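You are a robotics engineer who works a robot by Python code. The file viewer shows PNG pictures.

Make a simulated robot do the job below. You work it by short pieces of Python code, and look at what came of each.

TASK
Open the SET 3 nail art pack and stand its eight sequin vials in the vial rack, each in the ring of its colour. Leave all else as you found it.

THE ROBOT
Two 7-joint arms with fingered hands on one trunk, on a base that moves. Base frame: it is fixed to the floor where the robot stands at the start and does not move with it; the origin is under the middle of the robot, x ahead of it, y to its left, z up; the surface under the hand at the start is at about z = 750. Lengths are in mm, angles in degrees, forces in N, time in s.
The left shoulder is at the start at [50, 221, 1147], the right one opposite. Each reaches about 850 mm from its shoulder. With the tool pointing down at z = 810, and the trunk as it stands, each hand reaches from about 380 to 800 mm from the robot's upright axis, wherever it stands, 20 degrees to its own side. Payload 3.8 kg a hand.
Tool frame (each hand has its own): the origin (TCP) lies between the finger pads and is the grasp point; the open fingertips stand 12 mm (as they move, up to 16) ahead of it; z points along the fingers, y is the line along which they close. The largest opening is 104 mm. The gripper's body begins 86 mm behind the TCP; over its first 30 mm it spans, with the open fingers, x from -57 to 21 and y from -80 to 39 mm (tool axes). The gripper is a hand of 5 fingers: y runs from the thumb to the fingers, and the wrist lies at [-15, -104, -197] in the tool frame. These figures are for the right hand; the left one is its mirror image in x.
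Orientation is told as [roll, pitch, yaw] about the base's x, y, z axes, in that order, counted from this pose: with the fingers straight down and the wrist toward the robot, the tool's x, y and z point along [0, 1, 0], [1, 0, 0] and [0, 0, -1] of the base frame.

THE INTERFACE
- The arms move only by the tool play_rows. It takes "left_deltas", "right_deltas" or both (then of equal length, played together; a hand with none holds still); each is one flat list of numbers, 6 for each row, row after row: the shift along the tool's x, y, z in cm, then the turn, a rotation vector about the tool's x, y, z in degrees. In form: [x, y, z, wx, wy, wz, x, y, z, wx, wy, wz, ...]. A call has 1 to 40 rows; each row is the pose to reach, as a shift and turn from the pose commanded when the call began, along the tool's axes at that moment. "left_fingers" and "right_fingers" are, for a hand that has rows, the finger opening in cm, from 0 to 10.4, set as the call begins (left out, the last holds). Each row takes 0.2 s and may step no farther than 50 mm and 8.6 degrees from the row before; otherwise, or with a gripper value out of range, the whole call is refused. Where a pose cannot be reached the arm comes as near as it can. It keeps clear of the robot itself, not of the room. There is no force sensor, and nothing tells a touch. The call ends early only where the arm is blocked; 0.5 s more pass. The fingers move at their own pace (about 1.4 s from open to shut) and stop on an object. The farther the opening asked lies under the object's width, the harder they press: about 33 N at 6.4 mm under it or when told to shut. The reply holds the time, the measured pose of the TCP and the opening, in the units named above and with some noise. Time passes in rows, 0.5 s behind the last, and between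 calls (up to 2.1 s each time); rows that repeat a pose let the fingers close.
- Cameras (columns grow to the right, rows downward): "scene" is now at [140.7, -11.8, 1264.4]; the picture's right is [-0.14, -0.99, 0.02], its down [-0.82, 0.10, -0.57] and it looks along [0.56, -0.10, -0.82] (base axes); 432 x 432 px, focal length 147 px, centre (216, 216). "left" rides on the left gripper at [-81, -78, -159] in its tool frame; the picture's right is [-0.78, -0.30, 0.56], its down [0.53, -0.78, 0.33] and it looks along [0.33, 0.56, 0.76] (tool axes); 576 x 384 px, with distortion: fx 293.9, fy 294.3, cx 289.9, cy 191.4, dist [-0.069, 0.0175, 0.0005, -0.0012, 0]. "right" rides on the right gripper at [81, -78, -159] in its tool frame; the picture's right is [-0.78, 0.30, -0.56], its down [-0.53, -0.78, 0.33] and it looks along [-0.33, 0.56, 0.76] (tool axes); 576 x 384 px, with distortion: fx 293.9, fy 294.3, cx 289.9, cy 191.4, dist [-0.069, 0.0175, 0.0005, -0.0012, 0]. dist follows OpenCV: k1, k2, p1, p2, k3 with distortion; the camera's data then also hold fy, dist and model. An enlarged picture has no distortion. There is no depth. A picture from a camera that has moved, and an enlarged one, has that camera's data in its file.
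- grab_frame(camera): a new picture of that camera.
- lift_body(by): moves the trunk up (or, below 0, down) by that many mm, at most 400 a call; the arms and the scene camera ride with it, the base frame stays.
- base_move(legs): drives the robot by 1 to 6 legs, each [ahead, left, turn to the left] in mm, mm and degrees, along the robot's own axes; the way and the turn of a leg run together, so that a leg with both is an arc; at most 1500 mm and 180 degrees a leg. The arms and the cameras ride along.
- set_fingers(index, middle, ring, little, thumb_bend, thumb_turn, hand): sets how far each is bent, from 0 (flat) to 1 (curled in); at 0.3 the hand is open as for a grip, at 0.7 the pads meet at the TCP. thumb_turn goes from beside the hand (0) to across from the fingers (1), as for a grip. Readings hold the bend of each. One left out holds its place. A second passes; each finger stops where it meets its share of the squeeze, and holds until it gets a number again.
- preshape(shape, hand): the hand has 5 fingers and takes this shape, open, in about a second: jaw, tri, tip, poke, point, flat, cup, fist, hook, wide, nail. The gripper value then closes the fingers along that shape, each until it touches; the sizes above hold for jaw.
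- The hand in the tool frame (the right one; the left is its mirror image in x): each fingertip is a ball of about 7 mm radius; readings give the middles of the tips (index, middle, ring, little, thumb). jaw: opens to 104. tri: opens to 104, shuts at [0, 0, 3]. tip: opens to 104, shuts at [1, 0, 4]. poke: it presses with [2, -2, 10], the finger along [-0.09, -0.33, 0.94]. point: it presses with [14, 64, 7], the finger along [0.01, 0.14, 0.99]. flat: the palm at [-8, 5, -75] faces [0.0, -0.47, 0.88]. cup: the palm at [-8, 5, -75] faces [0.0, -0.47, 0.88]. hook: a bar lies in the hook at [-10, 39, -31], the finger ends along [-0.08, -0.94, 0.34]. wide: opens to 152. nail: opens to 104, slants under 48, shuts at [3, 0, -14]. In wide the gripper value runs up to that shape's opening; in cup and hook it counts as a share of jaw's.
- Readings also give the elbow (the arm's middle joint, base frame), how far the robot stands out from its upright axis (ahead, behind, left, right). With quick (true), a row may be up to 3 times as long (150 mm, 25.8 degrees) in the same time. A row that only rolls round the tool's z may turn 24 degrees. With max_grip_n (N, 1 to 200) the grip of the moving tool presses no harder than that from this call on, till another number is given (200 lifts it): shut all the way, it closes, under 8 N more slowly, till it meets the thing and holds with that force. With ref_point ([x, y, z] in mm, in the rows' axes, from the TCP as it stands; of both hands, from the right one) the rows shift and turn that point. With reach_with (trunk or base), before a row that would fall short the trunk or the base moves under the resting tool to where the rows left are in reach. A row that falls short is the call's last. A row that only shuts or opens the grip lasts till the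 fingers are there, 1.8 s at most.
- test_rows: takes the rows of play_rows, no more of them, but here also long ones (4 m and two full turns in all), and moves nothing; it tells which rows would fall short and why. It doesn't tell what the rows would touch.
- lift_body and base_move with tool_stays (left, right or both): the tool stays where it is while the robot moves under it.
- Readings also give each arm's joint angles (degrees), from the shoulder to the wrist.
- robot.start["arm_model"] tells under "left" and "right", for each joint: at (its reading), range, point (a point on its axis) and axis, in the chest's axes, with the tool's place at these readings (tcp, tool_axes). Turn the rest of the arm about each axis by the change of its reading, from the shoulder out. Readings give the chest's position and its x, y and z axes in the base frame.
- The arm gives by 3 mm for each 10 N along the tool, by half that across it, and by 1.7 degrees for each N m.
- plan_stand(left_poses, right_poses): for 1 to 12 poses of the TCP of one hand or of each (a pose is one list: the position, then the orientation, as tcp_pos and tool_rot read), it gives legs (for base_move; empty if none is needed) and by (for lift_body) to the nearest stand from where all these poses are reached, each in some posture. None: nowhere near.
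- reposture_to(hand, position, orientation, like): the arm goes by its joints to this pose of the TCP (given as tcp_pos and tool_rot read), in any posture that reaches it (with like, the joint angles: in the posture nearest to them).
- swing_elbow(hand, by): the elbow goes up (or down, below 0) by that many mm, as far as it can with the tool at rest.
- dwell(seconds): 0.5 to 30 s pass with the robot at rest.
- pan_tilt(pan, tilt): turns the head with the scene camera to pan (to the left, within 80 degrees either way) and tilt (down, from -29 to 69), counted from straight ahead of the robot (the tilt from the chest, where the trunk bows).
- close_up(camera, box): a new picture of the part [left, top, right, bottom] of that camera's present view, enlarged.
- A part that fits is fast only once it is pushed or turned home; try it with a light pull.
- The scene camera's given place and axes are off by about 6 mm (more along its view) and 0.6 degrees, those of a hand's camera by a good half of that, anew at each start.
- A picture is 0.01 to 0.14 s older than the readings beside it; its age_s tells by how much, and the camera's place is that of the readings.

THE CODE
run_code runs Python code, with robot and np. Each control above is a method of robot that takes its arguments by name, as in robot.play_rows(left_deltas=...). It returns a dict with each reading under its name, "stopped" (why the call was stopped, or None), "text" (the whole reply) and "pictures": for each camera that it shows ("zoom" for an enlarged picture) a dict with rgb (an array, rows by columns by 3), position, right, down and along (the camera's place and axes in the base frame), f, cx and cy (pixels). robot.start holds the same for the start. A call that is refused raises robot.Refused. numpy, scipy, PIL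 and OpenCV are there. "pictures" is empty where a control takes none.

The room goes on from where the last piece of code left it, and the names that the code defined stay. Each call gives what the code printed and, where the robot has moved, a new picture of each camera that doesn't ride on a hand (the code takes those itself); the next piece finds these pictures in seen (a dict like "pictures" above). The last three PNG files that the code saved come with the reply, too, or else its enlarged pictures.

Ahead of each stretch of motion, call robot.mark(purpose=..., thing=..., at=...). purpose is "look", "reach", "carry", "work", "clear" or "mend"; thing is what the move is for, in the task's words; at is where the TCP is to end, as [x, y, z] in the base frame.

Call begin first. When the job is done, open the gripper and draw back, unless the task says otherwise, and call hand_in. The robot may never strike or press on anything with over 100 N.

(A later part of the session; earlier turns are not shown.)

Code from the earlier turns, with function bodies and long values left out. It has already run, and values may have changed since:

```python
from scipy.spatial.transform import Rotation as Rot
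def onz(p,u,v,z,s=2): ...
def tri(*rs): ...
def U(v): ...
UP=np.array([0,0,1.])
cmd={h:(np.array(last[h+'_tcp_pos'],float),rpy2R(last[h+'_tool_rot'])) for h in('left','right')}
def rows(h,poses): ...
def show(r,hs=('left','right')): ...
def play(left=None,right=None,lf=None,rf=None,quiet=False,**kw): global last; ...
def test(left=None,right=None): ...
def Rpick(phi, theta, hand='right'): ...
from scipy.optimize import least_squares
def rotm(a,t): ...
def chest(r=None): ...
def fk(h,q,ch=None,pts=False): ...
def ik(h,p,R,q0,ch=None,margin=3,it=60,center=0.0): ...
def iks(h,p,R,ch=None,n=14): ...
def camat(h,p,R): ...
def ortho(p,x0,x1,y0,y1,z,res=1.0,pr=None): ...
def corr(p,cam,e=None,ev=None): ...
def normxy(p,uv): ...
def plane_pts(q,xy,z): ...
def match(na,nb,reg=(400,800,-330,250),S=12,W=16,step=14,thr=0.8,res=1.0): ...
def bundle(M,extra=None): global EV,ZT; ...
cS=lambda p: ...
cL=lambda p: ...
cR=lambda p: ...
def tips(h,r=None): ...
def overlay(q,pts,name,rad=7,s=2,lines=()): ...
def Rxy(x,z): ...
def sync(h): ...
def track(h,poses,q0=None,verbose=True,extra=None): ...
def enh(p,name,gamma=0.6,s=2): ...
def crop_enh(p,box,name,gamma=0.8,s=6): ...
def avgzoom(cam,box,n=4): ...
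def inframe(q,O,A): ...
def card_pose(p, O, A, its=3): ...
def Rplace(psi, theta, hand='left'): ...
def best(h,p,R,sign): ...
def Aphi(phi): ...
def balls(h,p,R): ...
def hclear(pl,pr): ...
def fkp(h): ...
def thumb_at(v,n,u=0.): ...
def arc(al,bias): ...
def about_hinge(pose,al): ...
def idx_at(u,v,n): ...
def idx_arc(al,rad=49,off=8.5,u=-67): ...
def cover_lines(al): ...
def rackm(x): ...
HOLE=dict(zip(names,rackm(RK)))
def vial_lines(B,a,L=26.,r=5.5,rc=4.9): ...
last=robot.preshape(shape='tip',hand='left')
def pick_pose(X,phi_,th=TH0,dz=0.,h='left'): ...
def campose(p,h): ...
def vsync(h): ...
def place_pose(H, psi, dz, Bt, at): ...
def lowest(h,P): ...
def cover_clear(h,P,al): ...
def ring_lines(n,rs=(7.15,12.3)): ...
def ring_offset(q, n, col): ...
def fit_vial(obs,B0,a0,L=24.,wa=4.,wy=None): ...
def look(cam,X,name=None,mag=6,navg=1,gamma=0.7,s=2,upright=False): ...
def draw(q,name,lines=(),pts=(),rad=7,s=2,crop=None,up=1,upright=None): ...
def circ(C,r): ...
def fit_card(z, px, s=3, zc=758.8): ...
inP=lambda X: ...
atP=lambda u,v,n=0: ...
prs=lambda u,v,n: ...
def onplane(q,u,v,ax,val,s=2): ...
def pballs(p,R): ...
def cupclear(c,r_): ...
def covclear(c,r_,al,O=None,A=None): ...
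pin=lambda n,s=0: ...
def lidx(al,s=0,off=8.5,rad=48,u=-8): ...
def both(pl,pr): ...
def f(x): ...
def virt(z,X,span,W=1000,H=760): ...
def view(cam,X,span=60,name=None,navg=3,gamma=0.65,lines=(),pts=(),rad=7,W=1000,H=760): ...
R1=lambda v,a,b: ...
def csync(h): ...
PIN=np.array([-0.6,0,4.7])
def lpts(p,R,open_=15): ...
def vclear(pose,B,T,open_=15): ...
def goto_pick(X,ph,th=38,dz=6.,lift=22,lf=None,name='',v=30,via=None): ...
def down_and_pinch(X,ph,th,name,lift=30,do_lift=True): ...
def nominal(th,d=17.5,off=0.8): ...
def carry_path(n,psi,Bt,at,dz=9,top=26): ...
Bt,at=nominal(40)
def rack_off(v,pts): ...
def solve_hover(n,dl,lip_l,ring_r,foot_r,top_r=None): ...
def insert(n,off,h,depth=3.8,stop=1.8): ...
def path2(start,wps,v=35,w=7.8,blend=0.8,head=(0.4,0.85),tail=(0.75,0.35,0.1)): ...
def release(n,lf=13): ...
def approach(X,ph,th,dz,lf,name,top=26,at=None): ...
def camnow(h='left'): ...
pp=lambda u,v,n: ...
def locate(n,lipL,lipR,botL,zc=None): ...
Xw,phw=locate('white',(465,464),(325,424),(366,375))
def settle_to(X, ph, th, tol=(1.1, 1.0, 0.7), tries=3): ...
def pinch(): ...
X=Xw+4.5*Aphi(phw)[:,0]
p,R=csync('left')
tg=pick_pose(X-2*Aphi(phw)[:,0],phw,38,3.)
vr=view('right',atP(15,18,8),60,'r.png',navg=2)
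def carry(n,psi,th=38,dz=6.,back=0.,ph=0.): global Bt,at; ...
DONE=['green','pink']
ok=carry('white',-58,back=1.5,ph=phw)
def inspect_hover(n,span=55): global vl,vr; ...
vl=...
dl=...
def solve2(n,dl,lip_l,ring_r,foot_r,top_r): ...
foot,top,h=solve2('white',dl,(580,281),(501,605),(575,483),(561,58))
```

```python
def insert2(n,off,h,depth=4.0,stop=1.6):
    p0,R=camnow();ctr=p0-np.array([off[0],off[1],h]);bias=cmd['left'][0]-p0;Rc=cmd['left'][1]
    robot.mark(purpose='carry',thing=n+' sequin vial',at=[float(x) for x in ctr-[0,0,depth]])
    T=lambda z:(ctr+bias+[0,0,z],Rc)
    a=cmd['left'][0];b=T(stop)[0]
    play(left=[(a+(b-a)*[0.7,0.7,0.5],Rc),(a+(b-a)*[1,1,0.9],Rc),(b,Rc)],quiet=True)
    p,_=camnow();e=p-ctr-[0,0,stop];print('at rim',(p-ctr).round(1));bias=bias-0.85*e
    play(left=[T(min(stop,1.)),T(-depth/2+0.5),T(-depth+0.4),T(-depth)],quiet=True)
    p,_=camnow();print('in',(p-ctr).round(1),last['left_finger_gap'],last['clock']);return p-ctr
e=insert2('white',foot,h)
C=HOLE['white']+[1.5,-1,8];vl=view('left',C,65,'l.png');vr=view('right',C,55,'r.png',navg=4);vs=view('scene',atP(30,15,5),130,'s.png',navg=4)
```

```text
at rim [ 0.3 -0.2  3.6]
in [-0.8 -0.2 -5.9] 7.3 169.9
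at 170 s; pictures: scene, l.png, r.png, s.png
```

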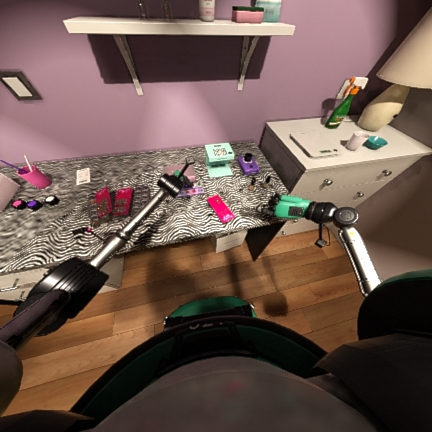

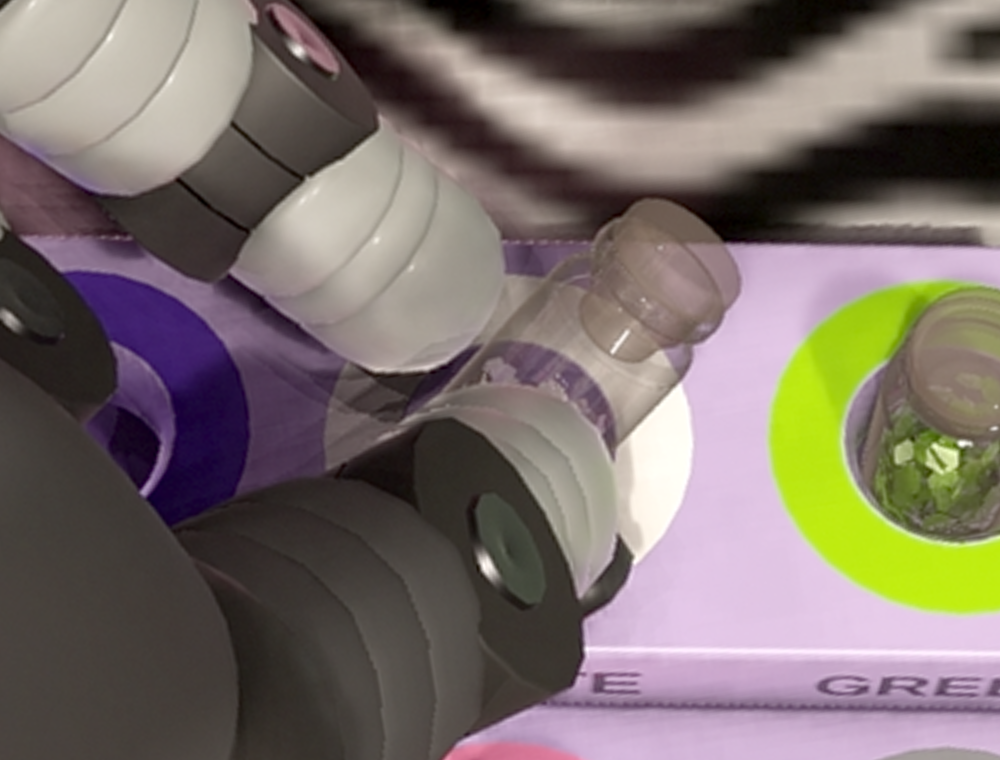

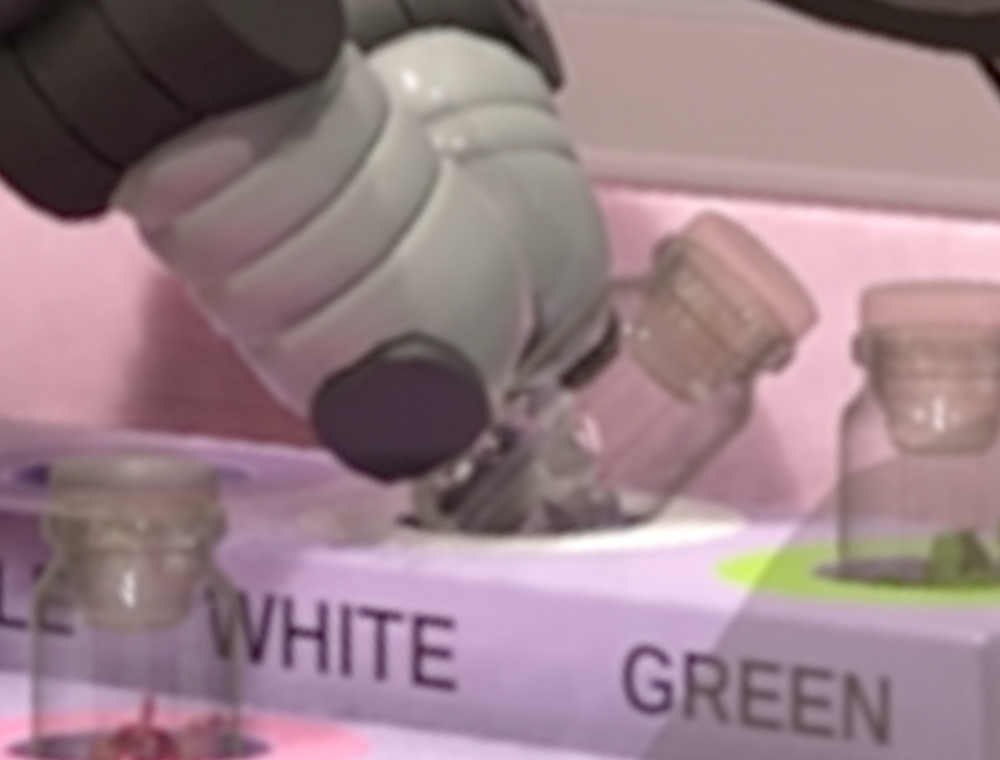

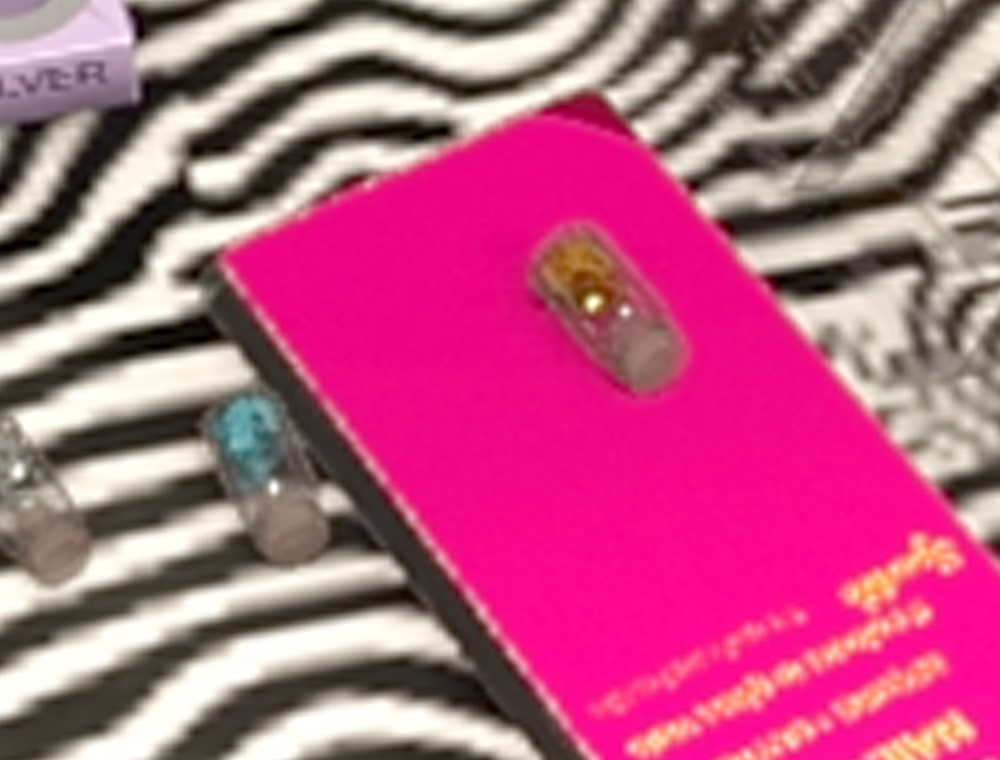

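```python
p,R=cmd['left']
robot.mark(purpose='mend',thing='white sequin vial (it leans in its ring)',at=[float(x) for x in p+[0,0,6]])
r=play(left=[(p,R),(p+[0,0,1.5],R),(p+[0,0,5],R),(p+[0,0,6],R)],lf=16)
C=HOLE['white']+[4,-5,8];vl=view('left',C,65,'l.png');vr=view('right',C,55,'r.png',navg=6);vs=view('scene',C,90,'s.png',navg=4)
```

```text
t 171.5 stopped None
left [656.8, 21.4, 796.7] [-38.1, -0.3, 31.8] gap 16.1 q [43.5, 14.9, -45.0, 80.4, 3.6, -54.8, 92.5] err [-2.4 -2.4  3.4] 0.4
at 172 s; pictures: scene, l.png, r.png, s.png
```

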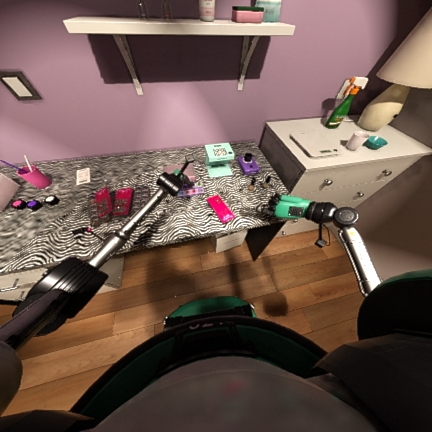

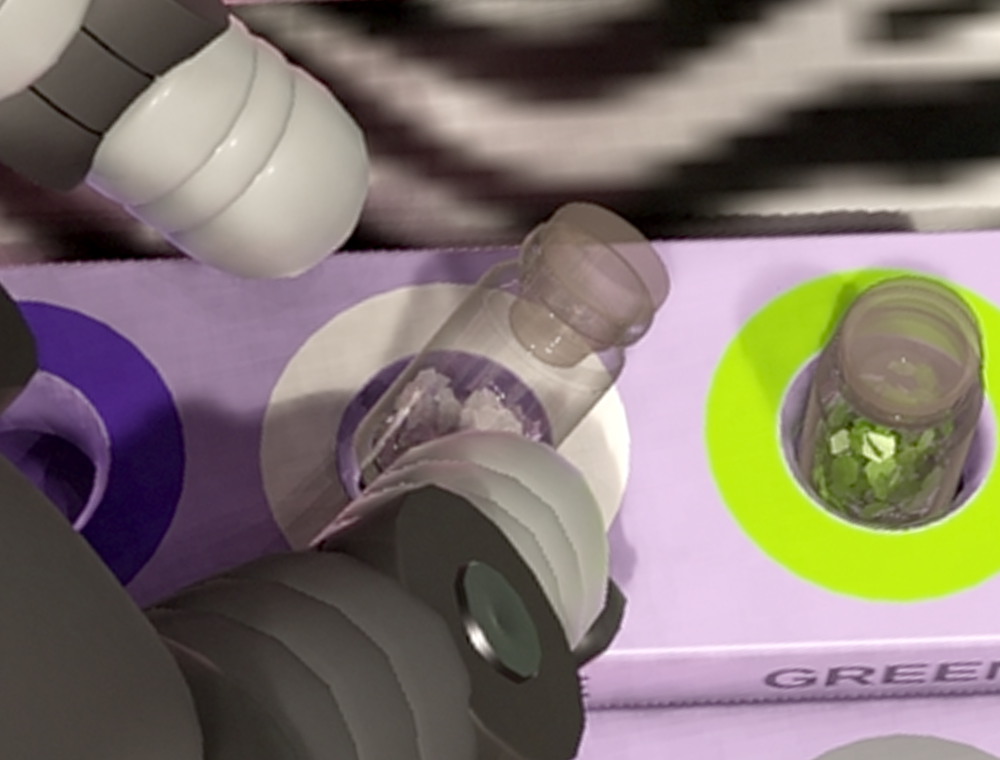

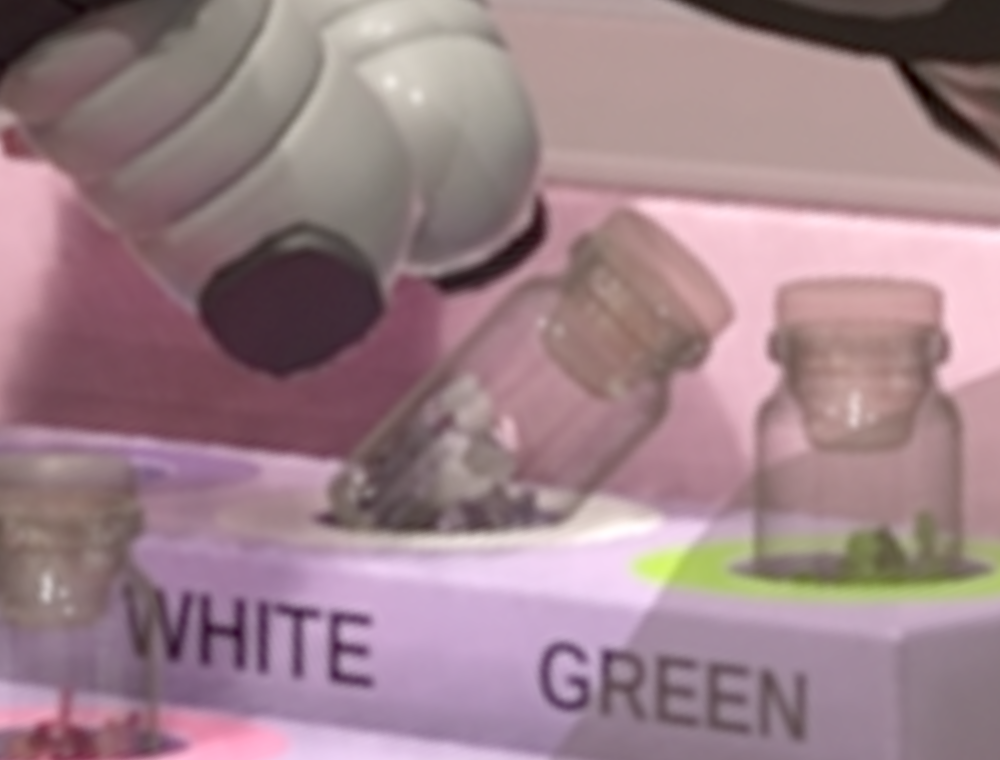

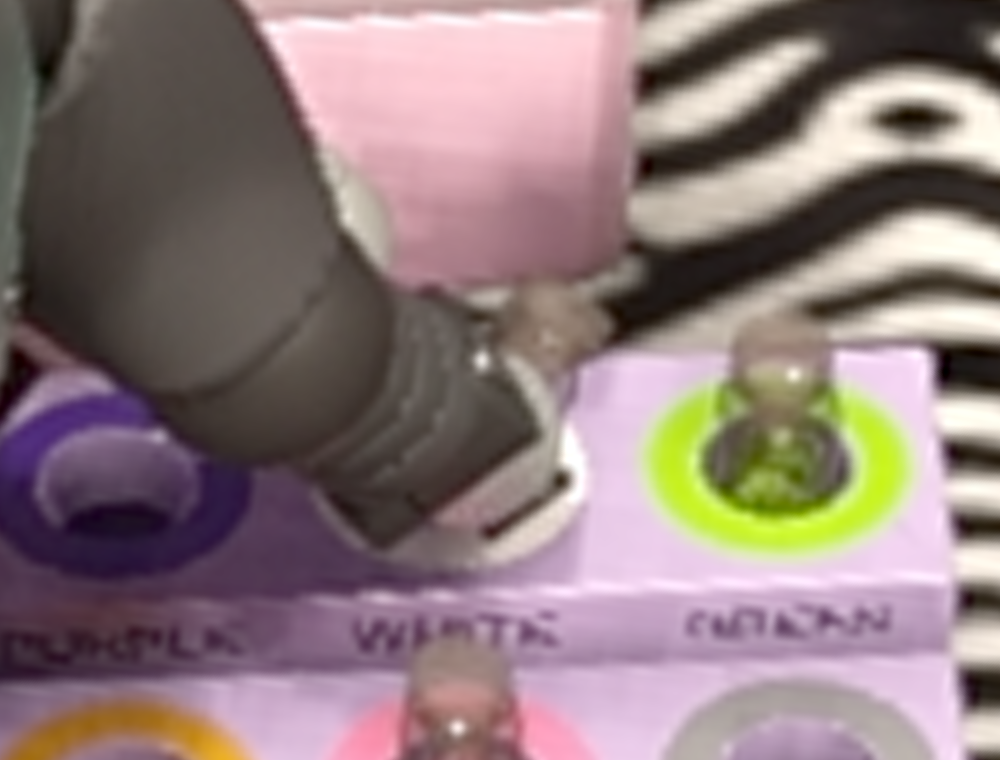

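```python
dl=rack_off(vl,[('green',12.3,[(706,435),(880,268),(900,600)]),('white',12.3,[(260,455),(445,282),(629,450)]),('purple',12.3,[(185,455),(30,301)])])
Lp,e=tri(R1(vl,588,285),R1(vr,638,305));Ck,e2=tri(R1(vl,608,258),R1(vr,678,268));print(Lp-HOLE['white']-dl,e,Ck-HOLE['white']-dl,e2)
def plane(v,a,b): return U(np.cross(R1(v,*a)[1],R1(v,*b)[1]))
nl=plane(vl,(588,285),(588-124,285+156));nr=plane(vr,(638,305),(638-138,305+145));ax=U(np.cross(nl,nr));ax*=np.sign(ax[2]);print(ax.round(3),np.degrees(np.arccos(ax[2])).round(1),np.degrees(np.arctan2(ax[1],ax[0])).round(1))
Bw=Lp-21.3*ax;print('foot',(Bw-HOLE['white']-dl).round(1))
draw(vl,'l.png',vial_lines(Bw,ax,24),s=1);draw(vr,'r.png',vial_lines(Bw,ax,24),s=1)
```

```text
rack off [ 2.61 -1.41] rms 0.08
[ 6.49565397 -9.20472211 12.175     ] [0.1, 0.1] [  7.69565397 -10.60472211  14.075     ] [0.4, 0.4]
[ 0.436 -0.527  0.73 ] 43.1 -50.4
foot [-2.8  2.  -3.4]
at 172 s; pictures: l.png, r.png
```

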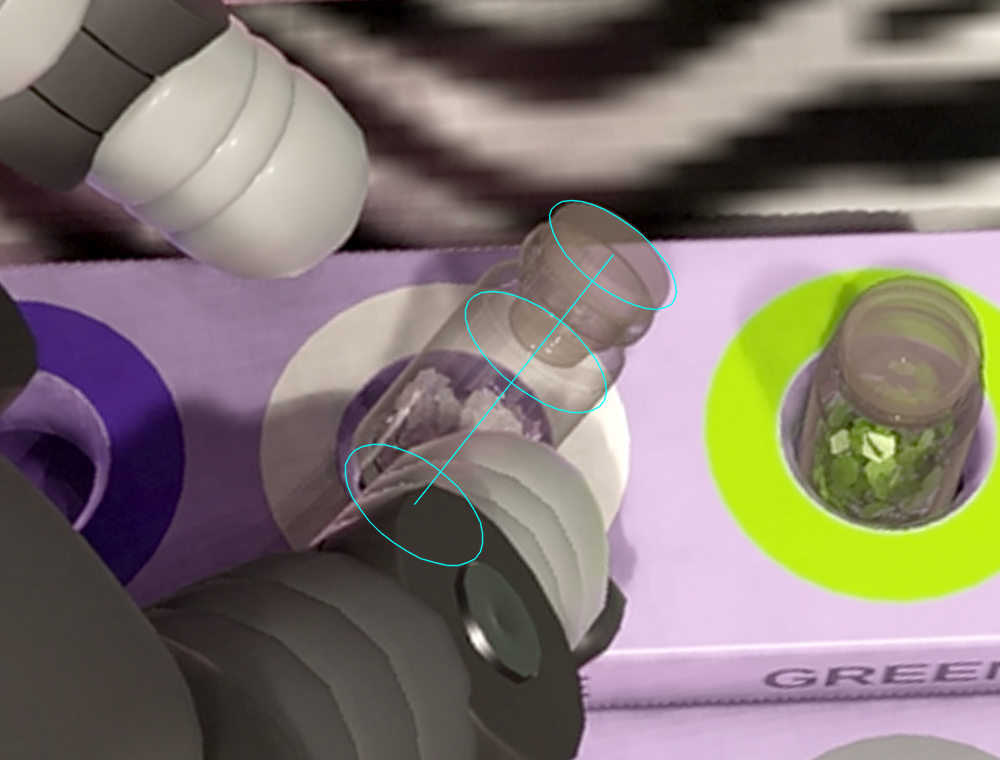

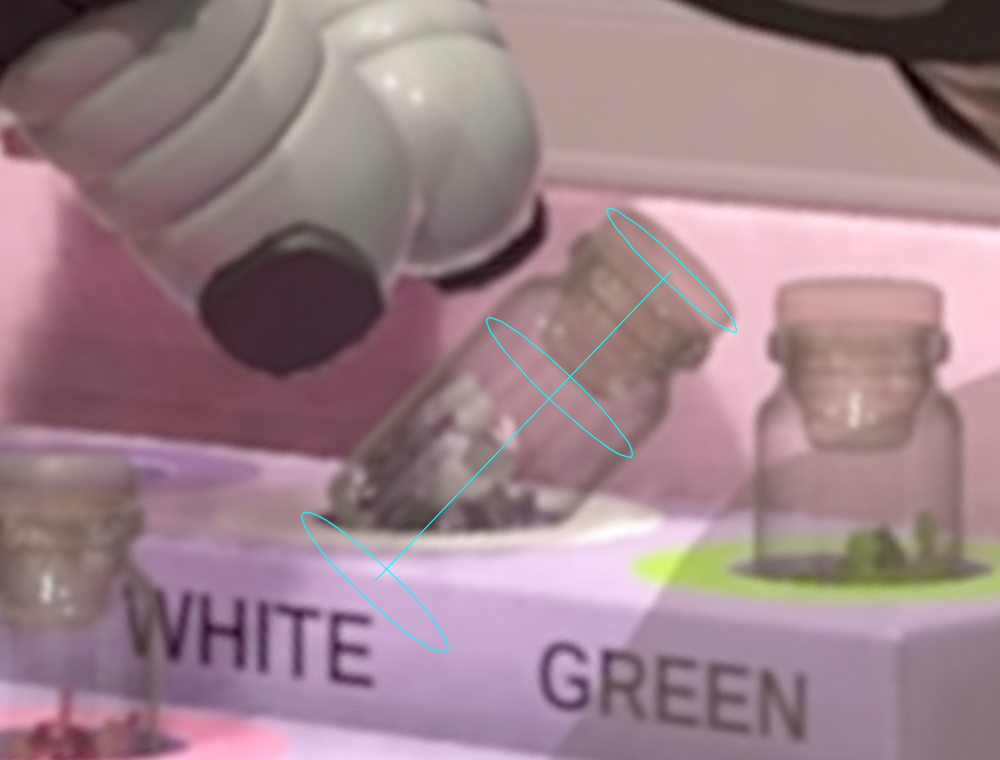

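```python
psi_w=-53.;Rv=Rplace(psi_w,0);axw=U(np.array([np.cos(np.radians(psi_w))*np.sin(np.radians(43)),np.sin(np.radians(psi_w))*np.sin(np.radians(43)),np.cos(np.radians(43))]))
X=Lp-3.6*axw+np.array([0,0,0.2]);print((X-HOLE['white']).round(1))
p,R=csync('left');tg=(X-Rv@PIN,Rv)
Rm_=Rot.from_matrix([R,Rv]);R8=Rm_.mean([0.15,0.85]).as_matrix()
P=path2((p,R),[(X+[0,0,12]-R8@PIN,R8),(tg[0]+[0,0,2.5],Rv)],v=[15,6],w=8,blend=0.6)
for x in P:
    c,r_,_=lpts(*x,16);print((x[0]+x[1]@PIN-X).round(1),vclear(x,Bw+1.2*ax,Bw+24*ax,16),[vclear(x,HOLE[k]+dl,HOLE[k]+dl+[0,0,15.5],16)[0] for k in DONE],((c[:,2]-r_).min()-773.4).round(1))
track('left',[P[-1]]);test(left=P)
```

```text
[ 7.6 -8.7  9.7]
[-6.1 10.2  8.3] (7.3, 3) [16.3, 8.2] 10.3
[-4.8  8.1  9. ] (6.5, 3) [13.8, 10.0] 11.0
[-3.4  5.7  9.8] (5.7, 3) [11.0, 12.3] 11.8
[-2.   3.3 10.7] (5.0, 3) [8.3, 14.8] 12.7
[-0.6  1.1 11.3] (4.5, 3) [5.9, 17.1] 13.4
[-0.   0.   8.8] (3.3, 3) [3.7, 16.8] 10.8
[ 0.  -0.   4.9] (2.4, 3) [3.1, 15.1] 6.9
[ 0. -0.  3.] (2.1, 3) [3.1, 14.6] 5.0
[ 0.  -0.   2.5] (2.1, 3) [3.1, 14.4] 4.5
[667.   7. 790.] q [ 70. -10. -57.  36.   7. -79.  81.] e 0.0 0.0 elb [ 308.  145. 1027.] wr [574. -44. 988.] cam [ 653. -105.  949.] 
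every row is in reach
left fingertips at the last pose, as now bent (base frame): [[677.0, 18.0, 787.0], [658.0, 14.0, 838.0], [645.0, 25.0, 846.0], [637.0, 32.0, 853.0], [653.0, -1.0, 788.0]]
at 172 s; pictures: scene
```

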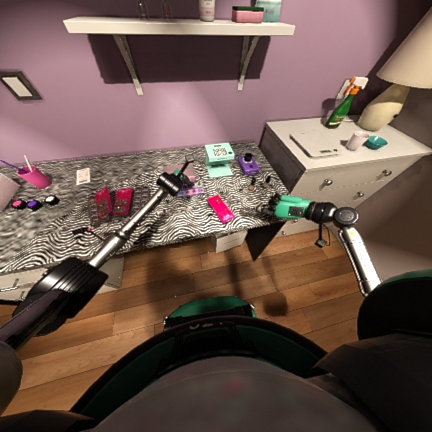

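```python
P=path2((p,R),[(X+[-1,1.5,13]-R8@PIN,R8),(tg[0]+[0,0,8],Rv)],v=[15,6],w=8,blend=0.6)
robot.mark(purpose='mend',thing='white sequin vial (take it again by the neck)',at=[float(x) for x in tg[0]])
r=play(left=P);p,R=camnow();print((p+R@PIN-X).round(1),r['left_fingertips'][0],r['left_fingertips'][4])
C=HOLE['white']+[6,-7,12];vl=view('left',C,65,'l.png');vr=view('right',C,60,'r.png',navg=6)
```

```text
t 173.5 stopped None
left [665.1, 8.3, 795.8] [-0.2, 0.2, 36.9] gap 16.1 q [71.0, -7.6, -61.9, 39.3, 12.9, -80.4, 82.1] err [-1.8  1.3 -0.1] 0.3
[-1.   0.7  7.2] [-0.2, 15.5, 3.7] [0.0, -15.4, 3.0]
at 173 s; pictures: scene, l.png, r.png
```

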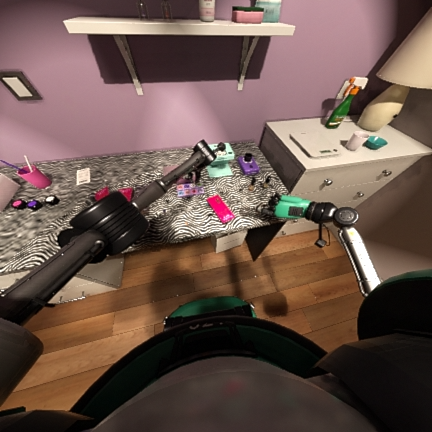

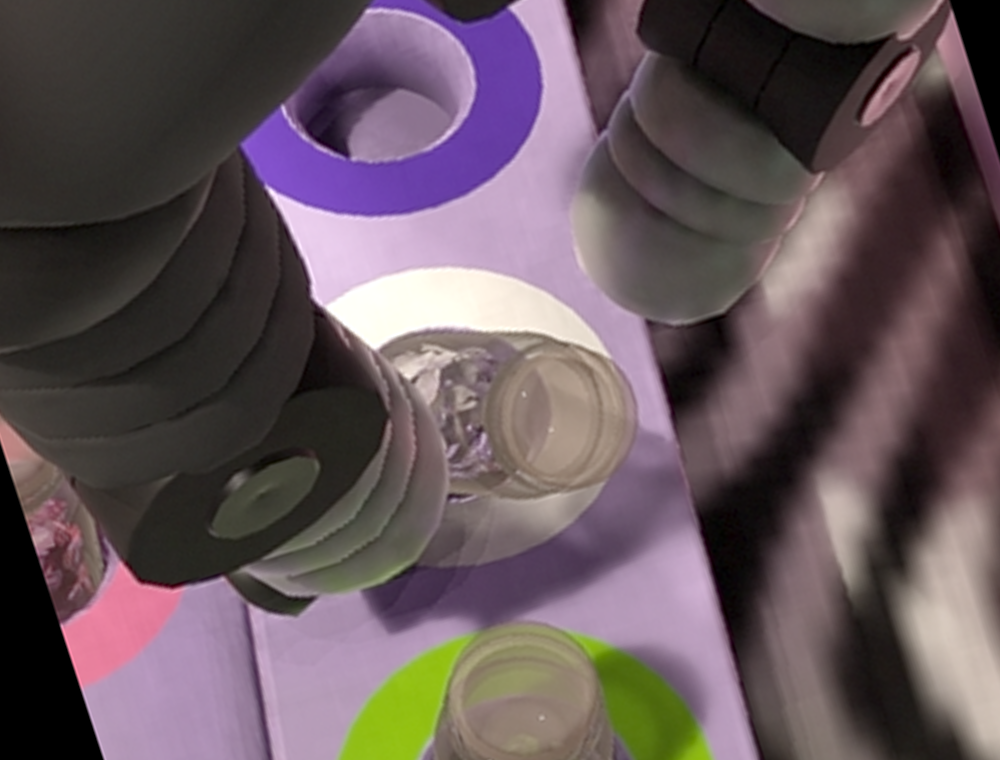

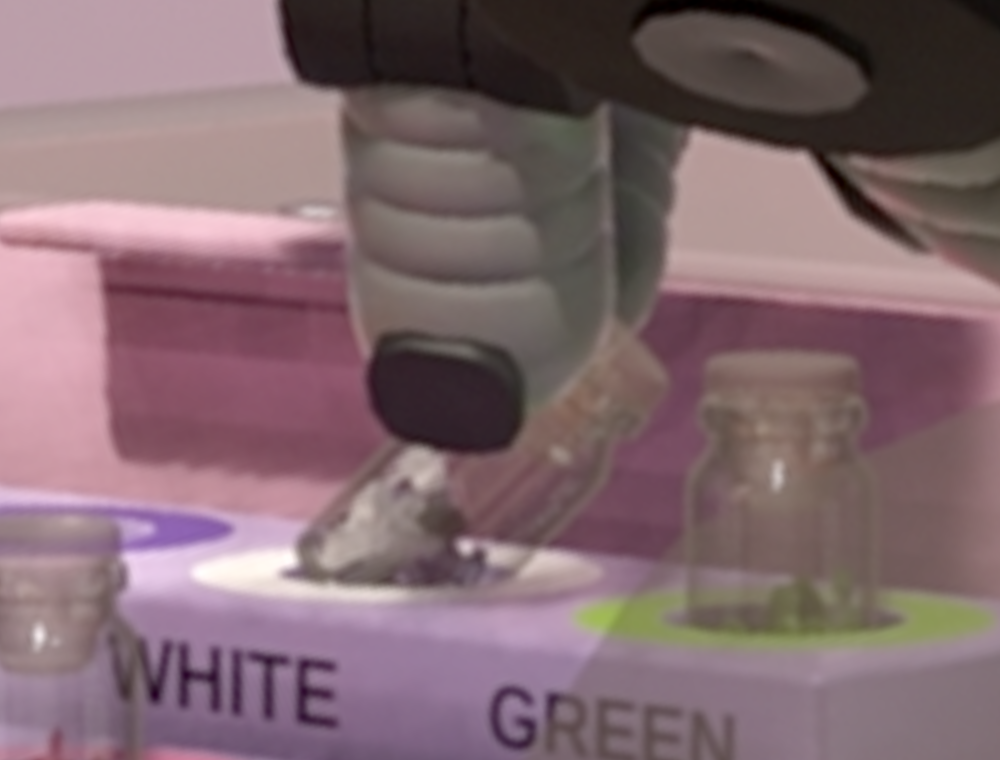

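```python
Lp2,e=tri(R1(vl,556,420),R1(vr,582,398));print(Lp2-Lp,e,onz(vl,556,420,Lp[2],1)-Lp)
dl=rack_off(vl,[('green',12.3,[(340,755),(470,634),(712,755)]),('white',12.3,[(330,303),(450,266),(597,500),(450,566)]),('purple',12.3,[(541,85),(370,215)])])
Lq=onz(vl,556,420,Lp[2],1);print('lip from the hole',(Lq-HOLE['white']-dl).round(1))
X=Lq-3.6*axw+[0,0,0.3];print((camnow()[0]+camnow()[1]@PIN-X).round(1))
pc,Rc=cmd['left'];p,R=camnow();e=p+R@PIN-X;t1=pc-e+[0,0,2.0]
play(left=[(pc+(t1-pc)*[0.8,0.8,0.45],Rc),(pc+(t1-pc)*[1,1,0.9],Rc),(t1,Rc)],quiet=True)
ok=settle_to(X,psi_w,0,tol=(0.8,1.0,0.8));print(ok)
if ok: pinch()
vl=view('left',C,65,'l.png');vr=view('right',C,60,'r.png',navg=4)
```

```text
[ 0.4  0.5 -1.2] [0.3, 0.3] [0.17486059 0.00657592 0.        ]
rack off [ 2.86 -1.3 ] rms 0.11
lip from the hole [ 6.4 -9.3 12.2]
[-1.2  0.6  7.1]
  pinch err [ 0.1 -1.   2.6]
  pinch err [-0.3  2.2  0.1]
  pinch err [-0.3  1.2 -0.9]
  pinch err [ 0.9 -2.1  0.3]
False
at 176 s; pictures: scene, l.png, r.png
```

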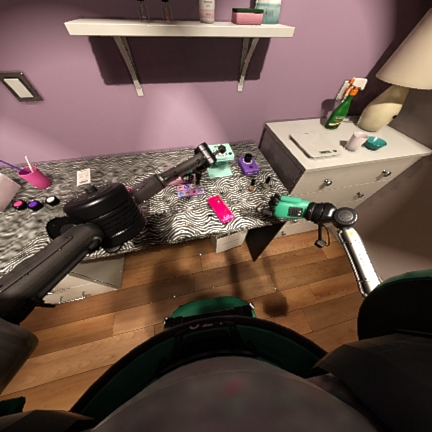

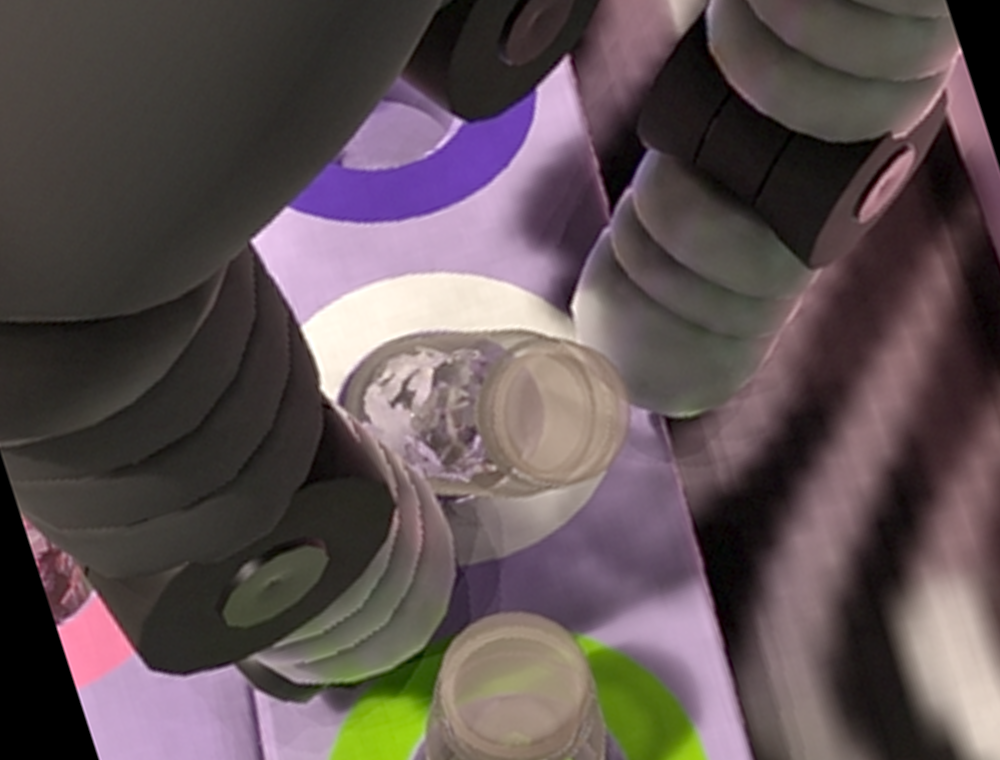

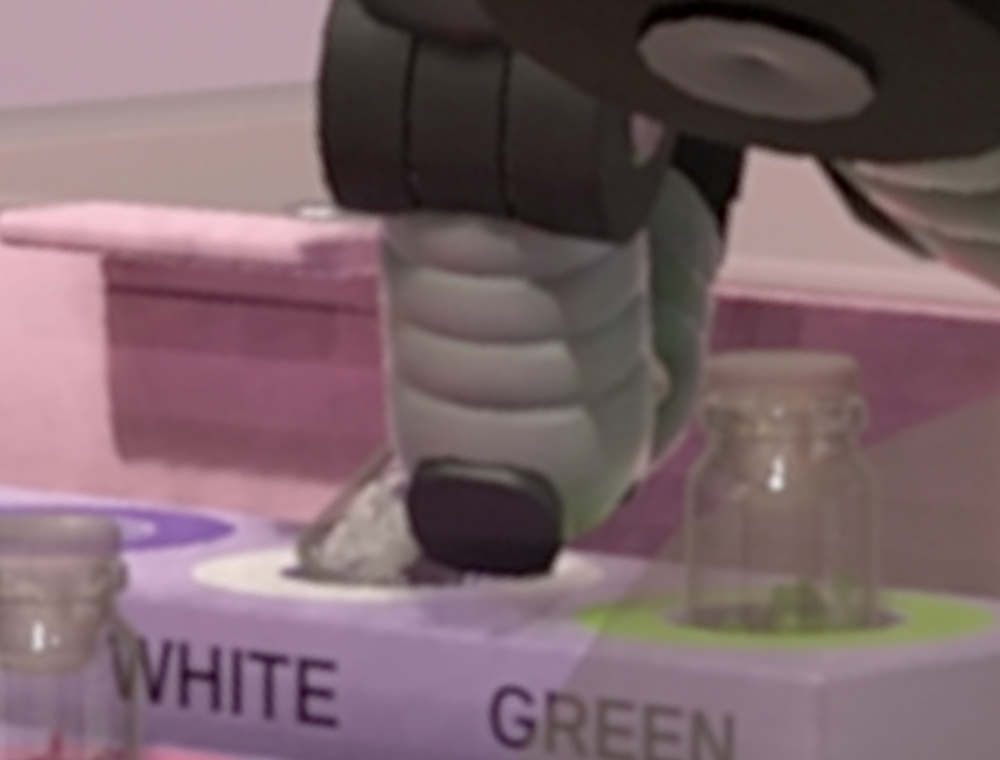

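```python
pc,Rc=cmd['left'];cmd_t=(pc+0.8*Rc[:,1],Rc)
r=play(left=[cmd_t,cmd_t,cmd_t],lf=0,max_grip_n=5,quiet=True);print('gap',r['left_finger_gap'],r['left_fingertips'][0],r['left_fingertips'][4],r['clock'])
p,R=camnow();print(((p+R@PIN-X)@Aphi(psi_w)).round(1))
vl=view('left',C,50,'l.png');vr=view('right',C,60,'r.png',navg=4)
```

```text
gap 8.9 [-0.6, 11.5, 3.8] [-0.1, -11.7, 3.0] 178.0
[-0.5 -1.1 -0.1]
at 178 s; pictures: scene, l.png, r.png
```

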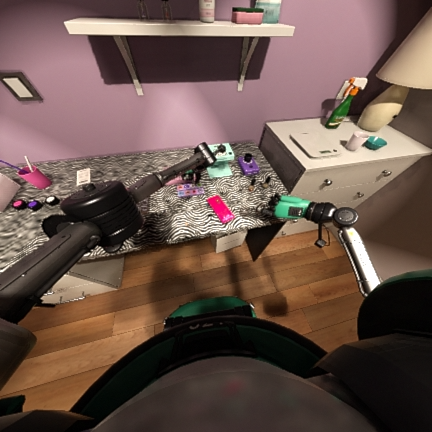

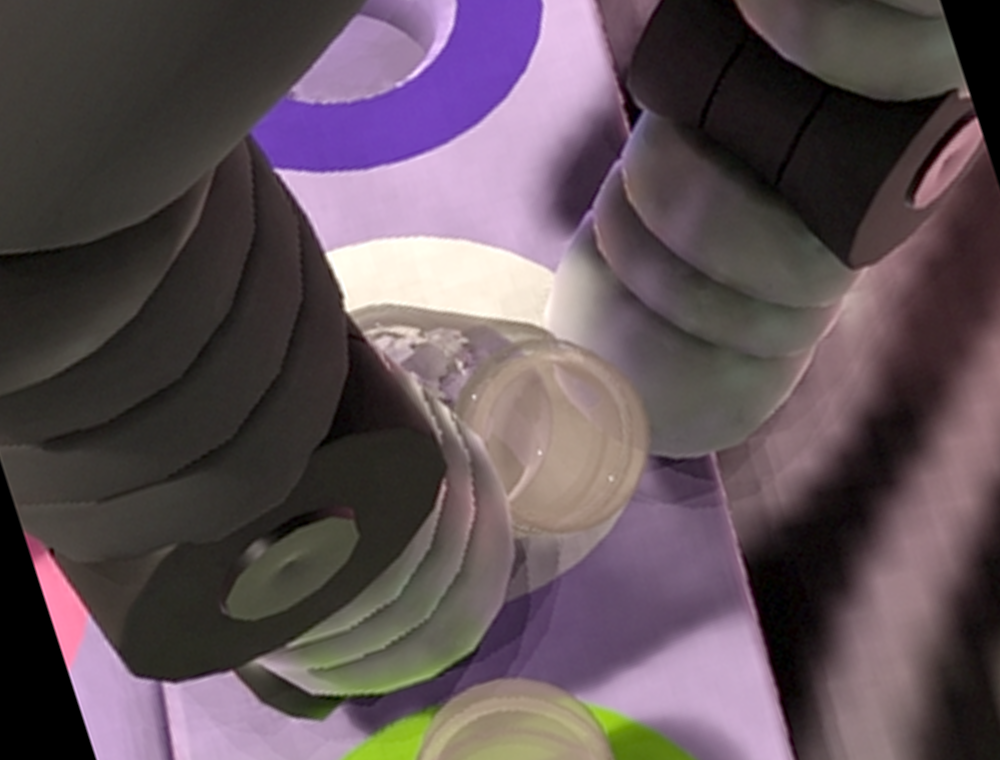

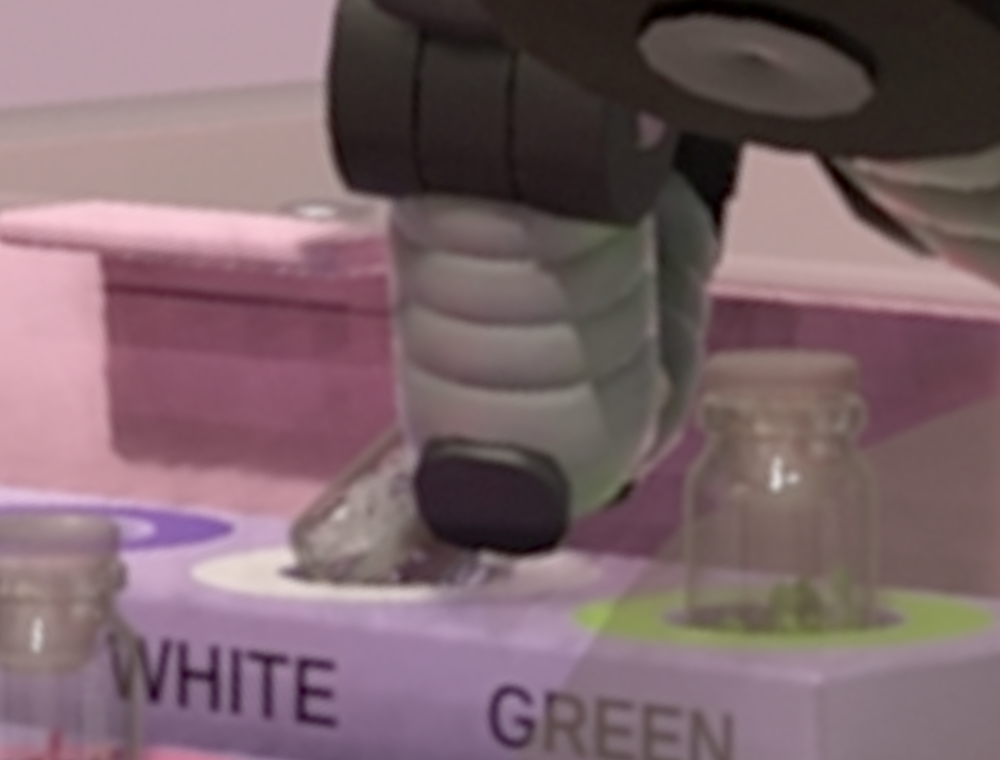

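```python
Lq2=onz(vl,553,435,Lp[2]+0.2,1);nl=plane(vl,(400,304),(545,326));nr=plane(vr,(300,515),(390,428));ax2=U(np.cross(nl,nr));ax2*=np.sign(ax2[2])
F0=HOLE['white']+dl+[-2.0,1.7,-2.4];ax3=U(Lq2-F0);print(ax2.round(3),ax3.round(3),(Lq2-HOLE['white']-dl).round(1))
p,R=csync('left');aw=U(ax2+ax3);at=R.T@aw;Bt=R.T@(Lq2-20.7*aw-p);print(at.round(3),Bt.round(1))
def place_pose2(H,psi,dz,Bt,at):
    R=Rplace(psi,np.degrees(np.arctan2(-at[0],-at[2])));a=R@at;v=np.cross(a,UP)
    if np.linalg.norm(v)>1e-6: R=Rot.from_rotvec(U(v)*np.arcsin(np.linalg.norm(v))).as_matrix()@R
    return (np.array(H)+[0,0,dz]-R@Bt,R)
E=place_pose2(HOLE['white']+[2.3,-1.3,0],-62,5,Bt,at)
P=path2((p,R),[(p+[0.8,-1,11],R),E],v=[5,10],w=8,blend=0.7)
for x in P:
    c,r_,_=lpts(*x,8);print((x[0]+x[1]@Bt-HOLE['white']-dl).round(1),[vclear(x,HOLE[k]+dl,HOLE[k]+dl+[0,0,15.5],8)[0] for k in DONE],((c[:,2]-r_).min()-773.4).round(1))
robot.mark(purpose='mend',thing='white sequin vial (stand it upright)',at=[float(x) for x in E[0]])
r=play(left=P)
def close_hover(n,h=5):
    global vl,vr
    p,R=camnow();B=p+R@Bt;print('model foot',(B-HOLE[n]).round(1))
    vl=view('left',B+[0,0,14],42,'l.png',navg=4);vr=view('right',np.array([*B[:2],HOLE[n][2]+14]),46,'r.png',navg=8)
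close_hover('white')
```

```text
[ 0.357 -0.625  0.695] [ 0.37  -0.563  0.739] [ 5.4 -9.6 12.4]
[-0.697 -0.07  -0.714] [11.3  1.6 16.8]
[-2.   2.6 -0.6] [3.6, 15.2] 3.8
[-1.7  2.2  3.3] [3.2, 16.7] 7.7
[-1.4  1.9  7. ] [3.7, 18.6] 11.7
[-1.2  1.7  7.3] [5.3, 18.6] 13.2
[-1.1  1.6  6.2] [7.1, 17.5] 13.2
[-0.9  1.3  5.4] [9.0, 16.5] 13.2
[-0.8  0.9  4.9] [10.9, 15.6] 13.3
[-0.6  0.5  4.8] [13.0, 14.7] 13.5
[-0.6  0.2  4.9] [14.5, 14.2] 13.8
[-0.6  0.   5. ] [15.3, 14.0] 13.9
[-0.6 -0.   5. ] [15.5, 13.9] 13.9
t 180.5 stopped None
left [660.7, 17.7, 799.7] [-44.1, 4.0, 27.8] gap 9.0 q [62.0, 27.6, -73.0, 79.4, 20.7, -42.4, 113.0] err [0.7 0.6 1.3] 0.3
model foot [ 2.2 -0.8  6.6]
at 181 s; pictures: scene, l.png, r.png
```

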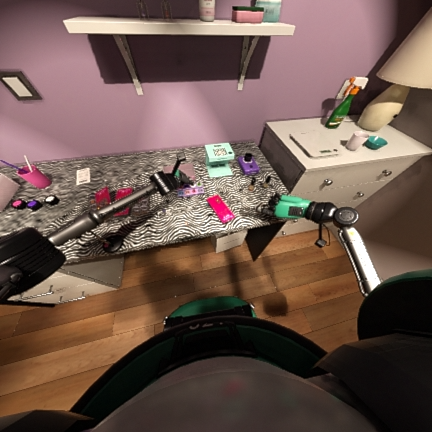

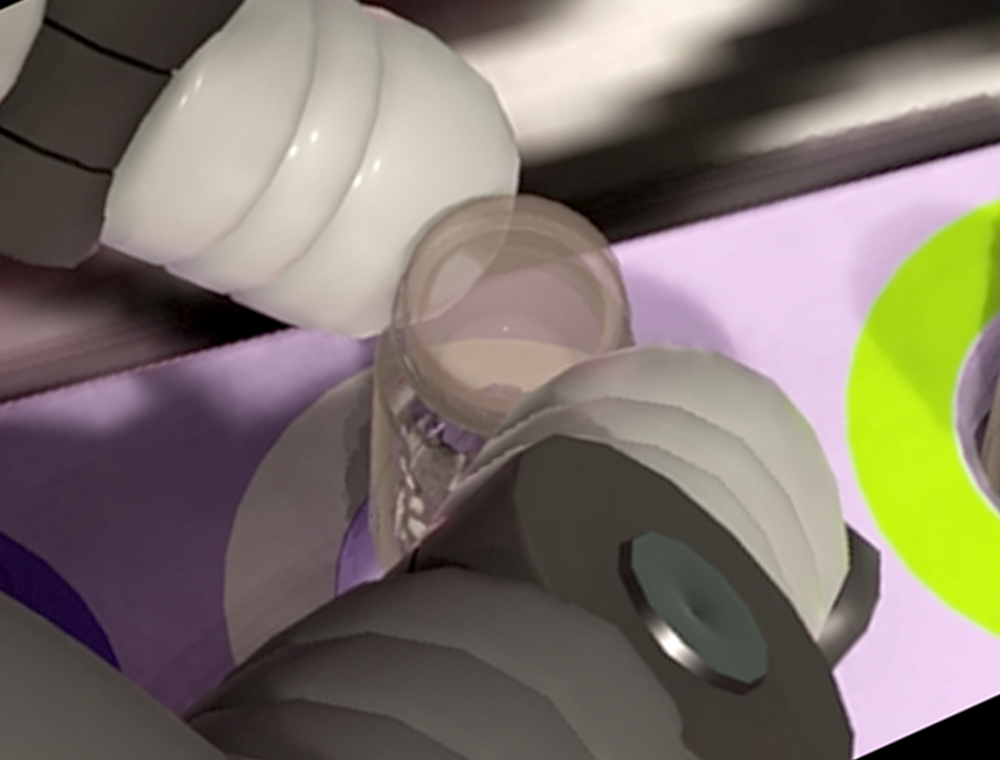

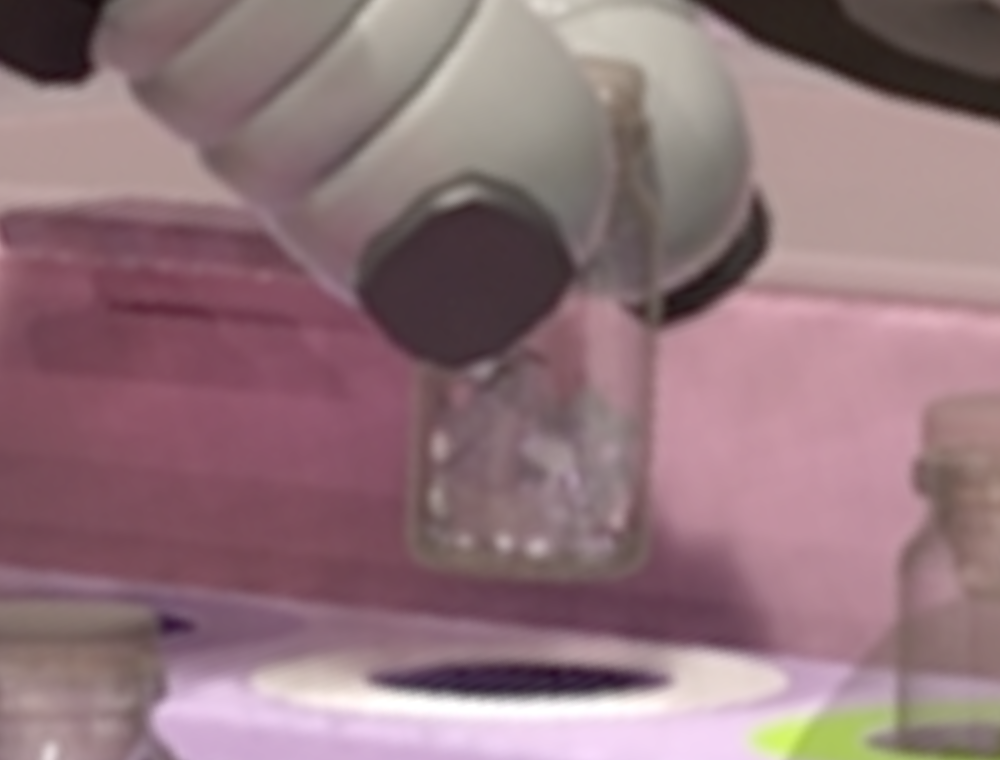

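```python
RB=5.55
def fit_hover(n,dl,sil_l,cork_l,ring_r,sil_r,foot_r,cork_r=None,show=True):
    H=HOLE[n];o_,d_=R1(vr,*ring_r);Hr=o_+d_*((H+[2,-1,0]-o_)@d_)      # the hole as the right camera has it
    def un(x): return x[:3],U(np.array([x[3]/57.3,x[4]/57.3,1]))
    def sd(v,Hc,uv,F,a):
        o,d=R1(v,*uv);return abs((Hc+F-o)@U(np.cross(d,a)))
    def f(x):
        F,a=un(x);r=[(sd(vl,H+dl,uv,F,a)-RB)/0.06 for uv in sil_l]+[(sd(vr,Hr,uv,F,a)-RB)/0.08 for uv in sil_r]
        o,d=R1(vl,*cork_l);e=H+dl+F+23.5*a-o;e=e-(e@d)*d;r+=[e@vl['right']/0.08,e@vl['down']/0.25]
        o,d=R1(vr,*foot_r);e=Hr+F-o;e=e-(e@d)*d;r+=[e@vr['down']/0.15]
        return np.array(r+[x[3]/5,x[4]/5])
    s=least_squares(f,[0,0,5,0,0]);F,a=un(s.x);cov=np.linalg.inv(s.jac.T@s.jac)
    print('foot',F.round(2),'+-',np.sqrt(np.diag(cov))[:2].round(2),'tilt',s.x[3:].round(1),'res',s.fun.round(1));return F,a
dl=rack_off(vl,[('green',12.3,[(847,410),(998,202),(998,635)]),('white',12.3,[(225,605),(280,435),(365,372)]),('white',7.15,[(335,590),(365,500)]),('purple',12.3,[(5,535),(118,668)])])
F,a=fit_hover('white',dl,[(373,380),(370,450),(369,520)],(514,297),(519,681),[(411,390),(409,530),(661,250),(656,400),(651,535)],(530,569))
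print(vl['along'].round(2))
```

```text
rack off [ 1.54 -0.34] rms 0.11
foot [ 0.56 -0.05  5.14] +- [0.08 0.05] tilt [ 0.3 -2.3] res [ 0.2  0.6 -0.4  1.5  0.2  0.7  0.7  0.4 -0.3 -0.5  0.1  0.1 -0.5]
[ 0.41 -0.08 -0.91]
at 181 s; pictures: none, as the robot has not moved
```

```python
def lower_in(n,F,first=-0.8,depth=3.3,name=None,purpose='carry'):
    p0,R=camnow();ctr=p0-F;pc,Rc=cmd['left'];b=pc-p0
    robot.mark(purpose=purpose,thing=name or n+' sequin vial',at=[float(x) for x in ctr-[0,0,depth]])
    lat=np.linalg.norm(F[:2]);z1=first if lat<1.0 else 1.2
    t=ctr+b+[0,0,z1]
    play(left=[(pc+(t-pc)*[0.75,0.75,0.4],Rc),(pc+(t-pc)*[1,1,0.8],Rc),(pc+(t-pc)*[1,1,0.96],Rc),(t,Rc)],quiet=True)
    p,R2=camnow();e=p+(R2-R)@Bt-ctr;print('foot now',e.round(2));return ctr,e,R
def lower_on(ctr,e,R,depth=3.3,k=0.6):
    pc,Rc=cmd['left'];t=pc-np.array([k*e[0],k*e[1],e[2]+depth])
    play(left=[(pc+(t-pc)*[1,1,0.35],Rc),(pc+(t-pc)*[1,1,0.8],Rc),(t,Rc)],quiet=True)
    p,R2=camnow();e=p+(R2-R)@Bt-ctr;print('foot now',e.round(2),last['left_finger_gap'],last['clock']);return e
def seat_view(n):
    global vl,vr
    C=HOLE[n]+[2,-1,10];vl=view('left',C,50,'l.png',navg=2);vr=view('right',C,50,'r.png',navg=4)
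ctr,e,Rh=lower_in('white',F,purpose='mend')
if np.linalg.norm(e[:2])<0.9: e=lower_on(ctr,e,Rh)
seat_view('white')
```

```text
foot now [ 0.25 -0.48 -0.52]
foot now [ 0.07  0.22 -3.69] 9.0 182.6
at 183 s; pictures: scene, l.png, r.png
```

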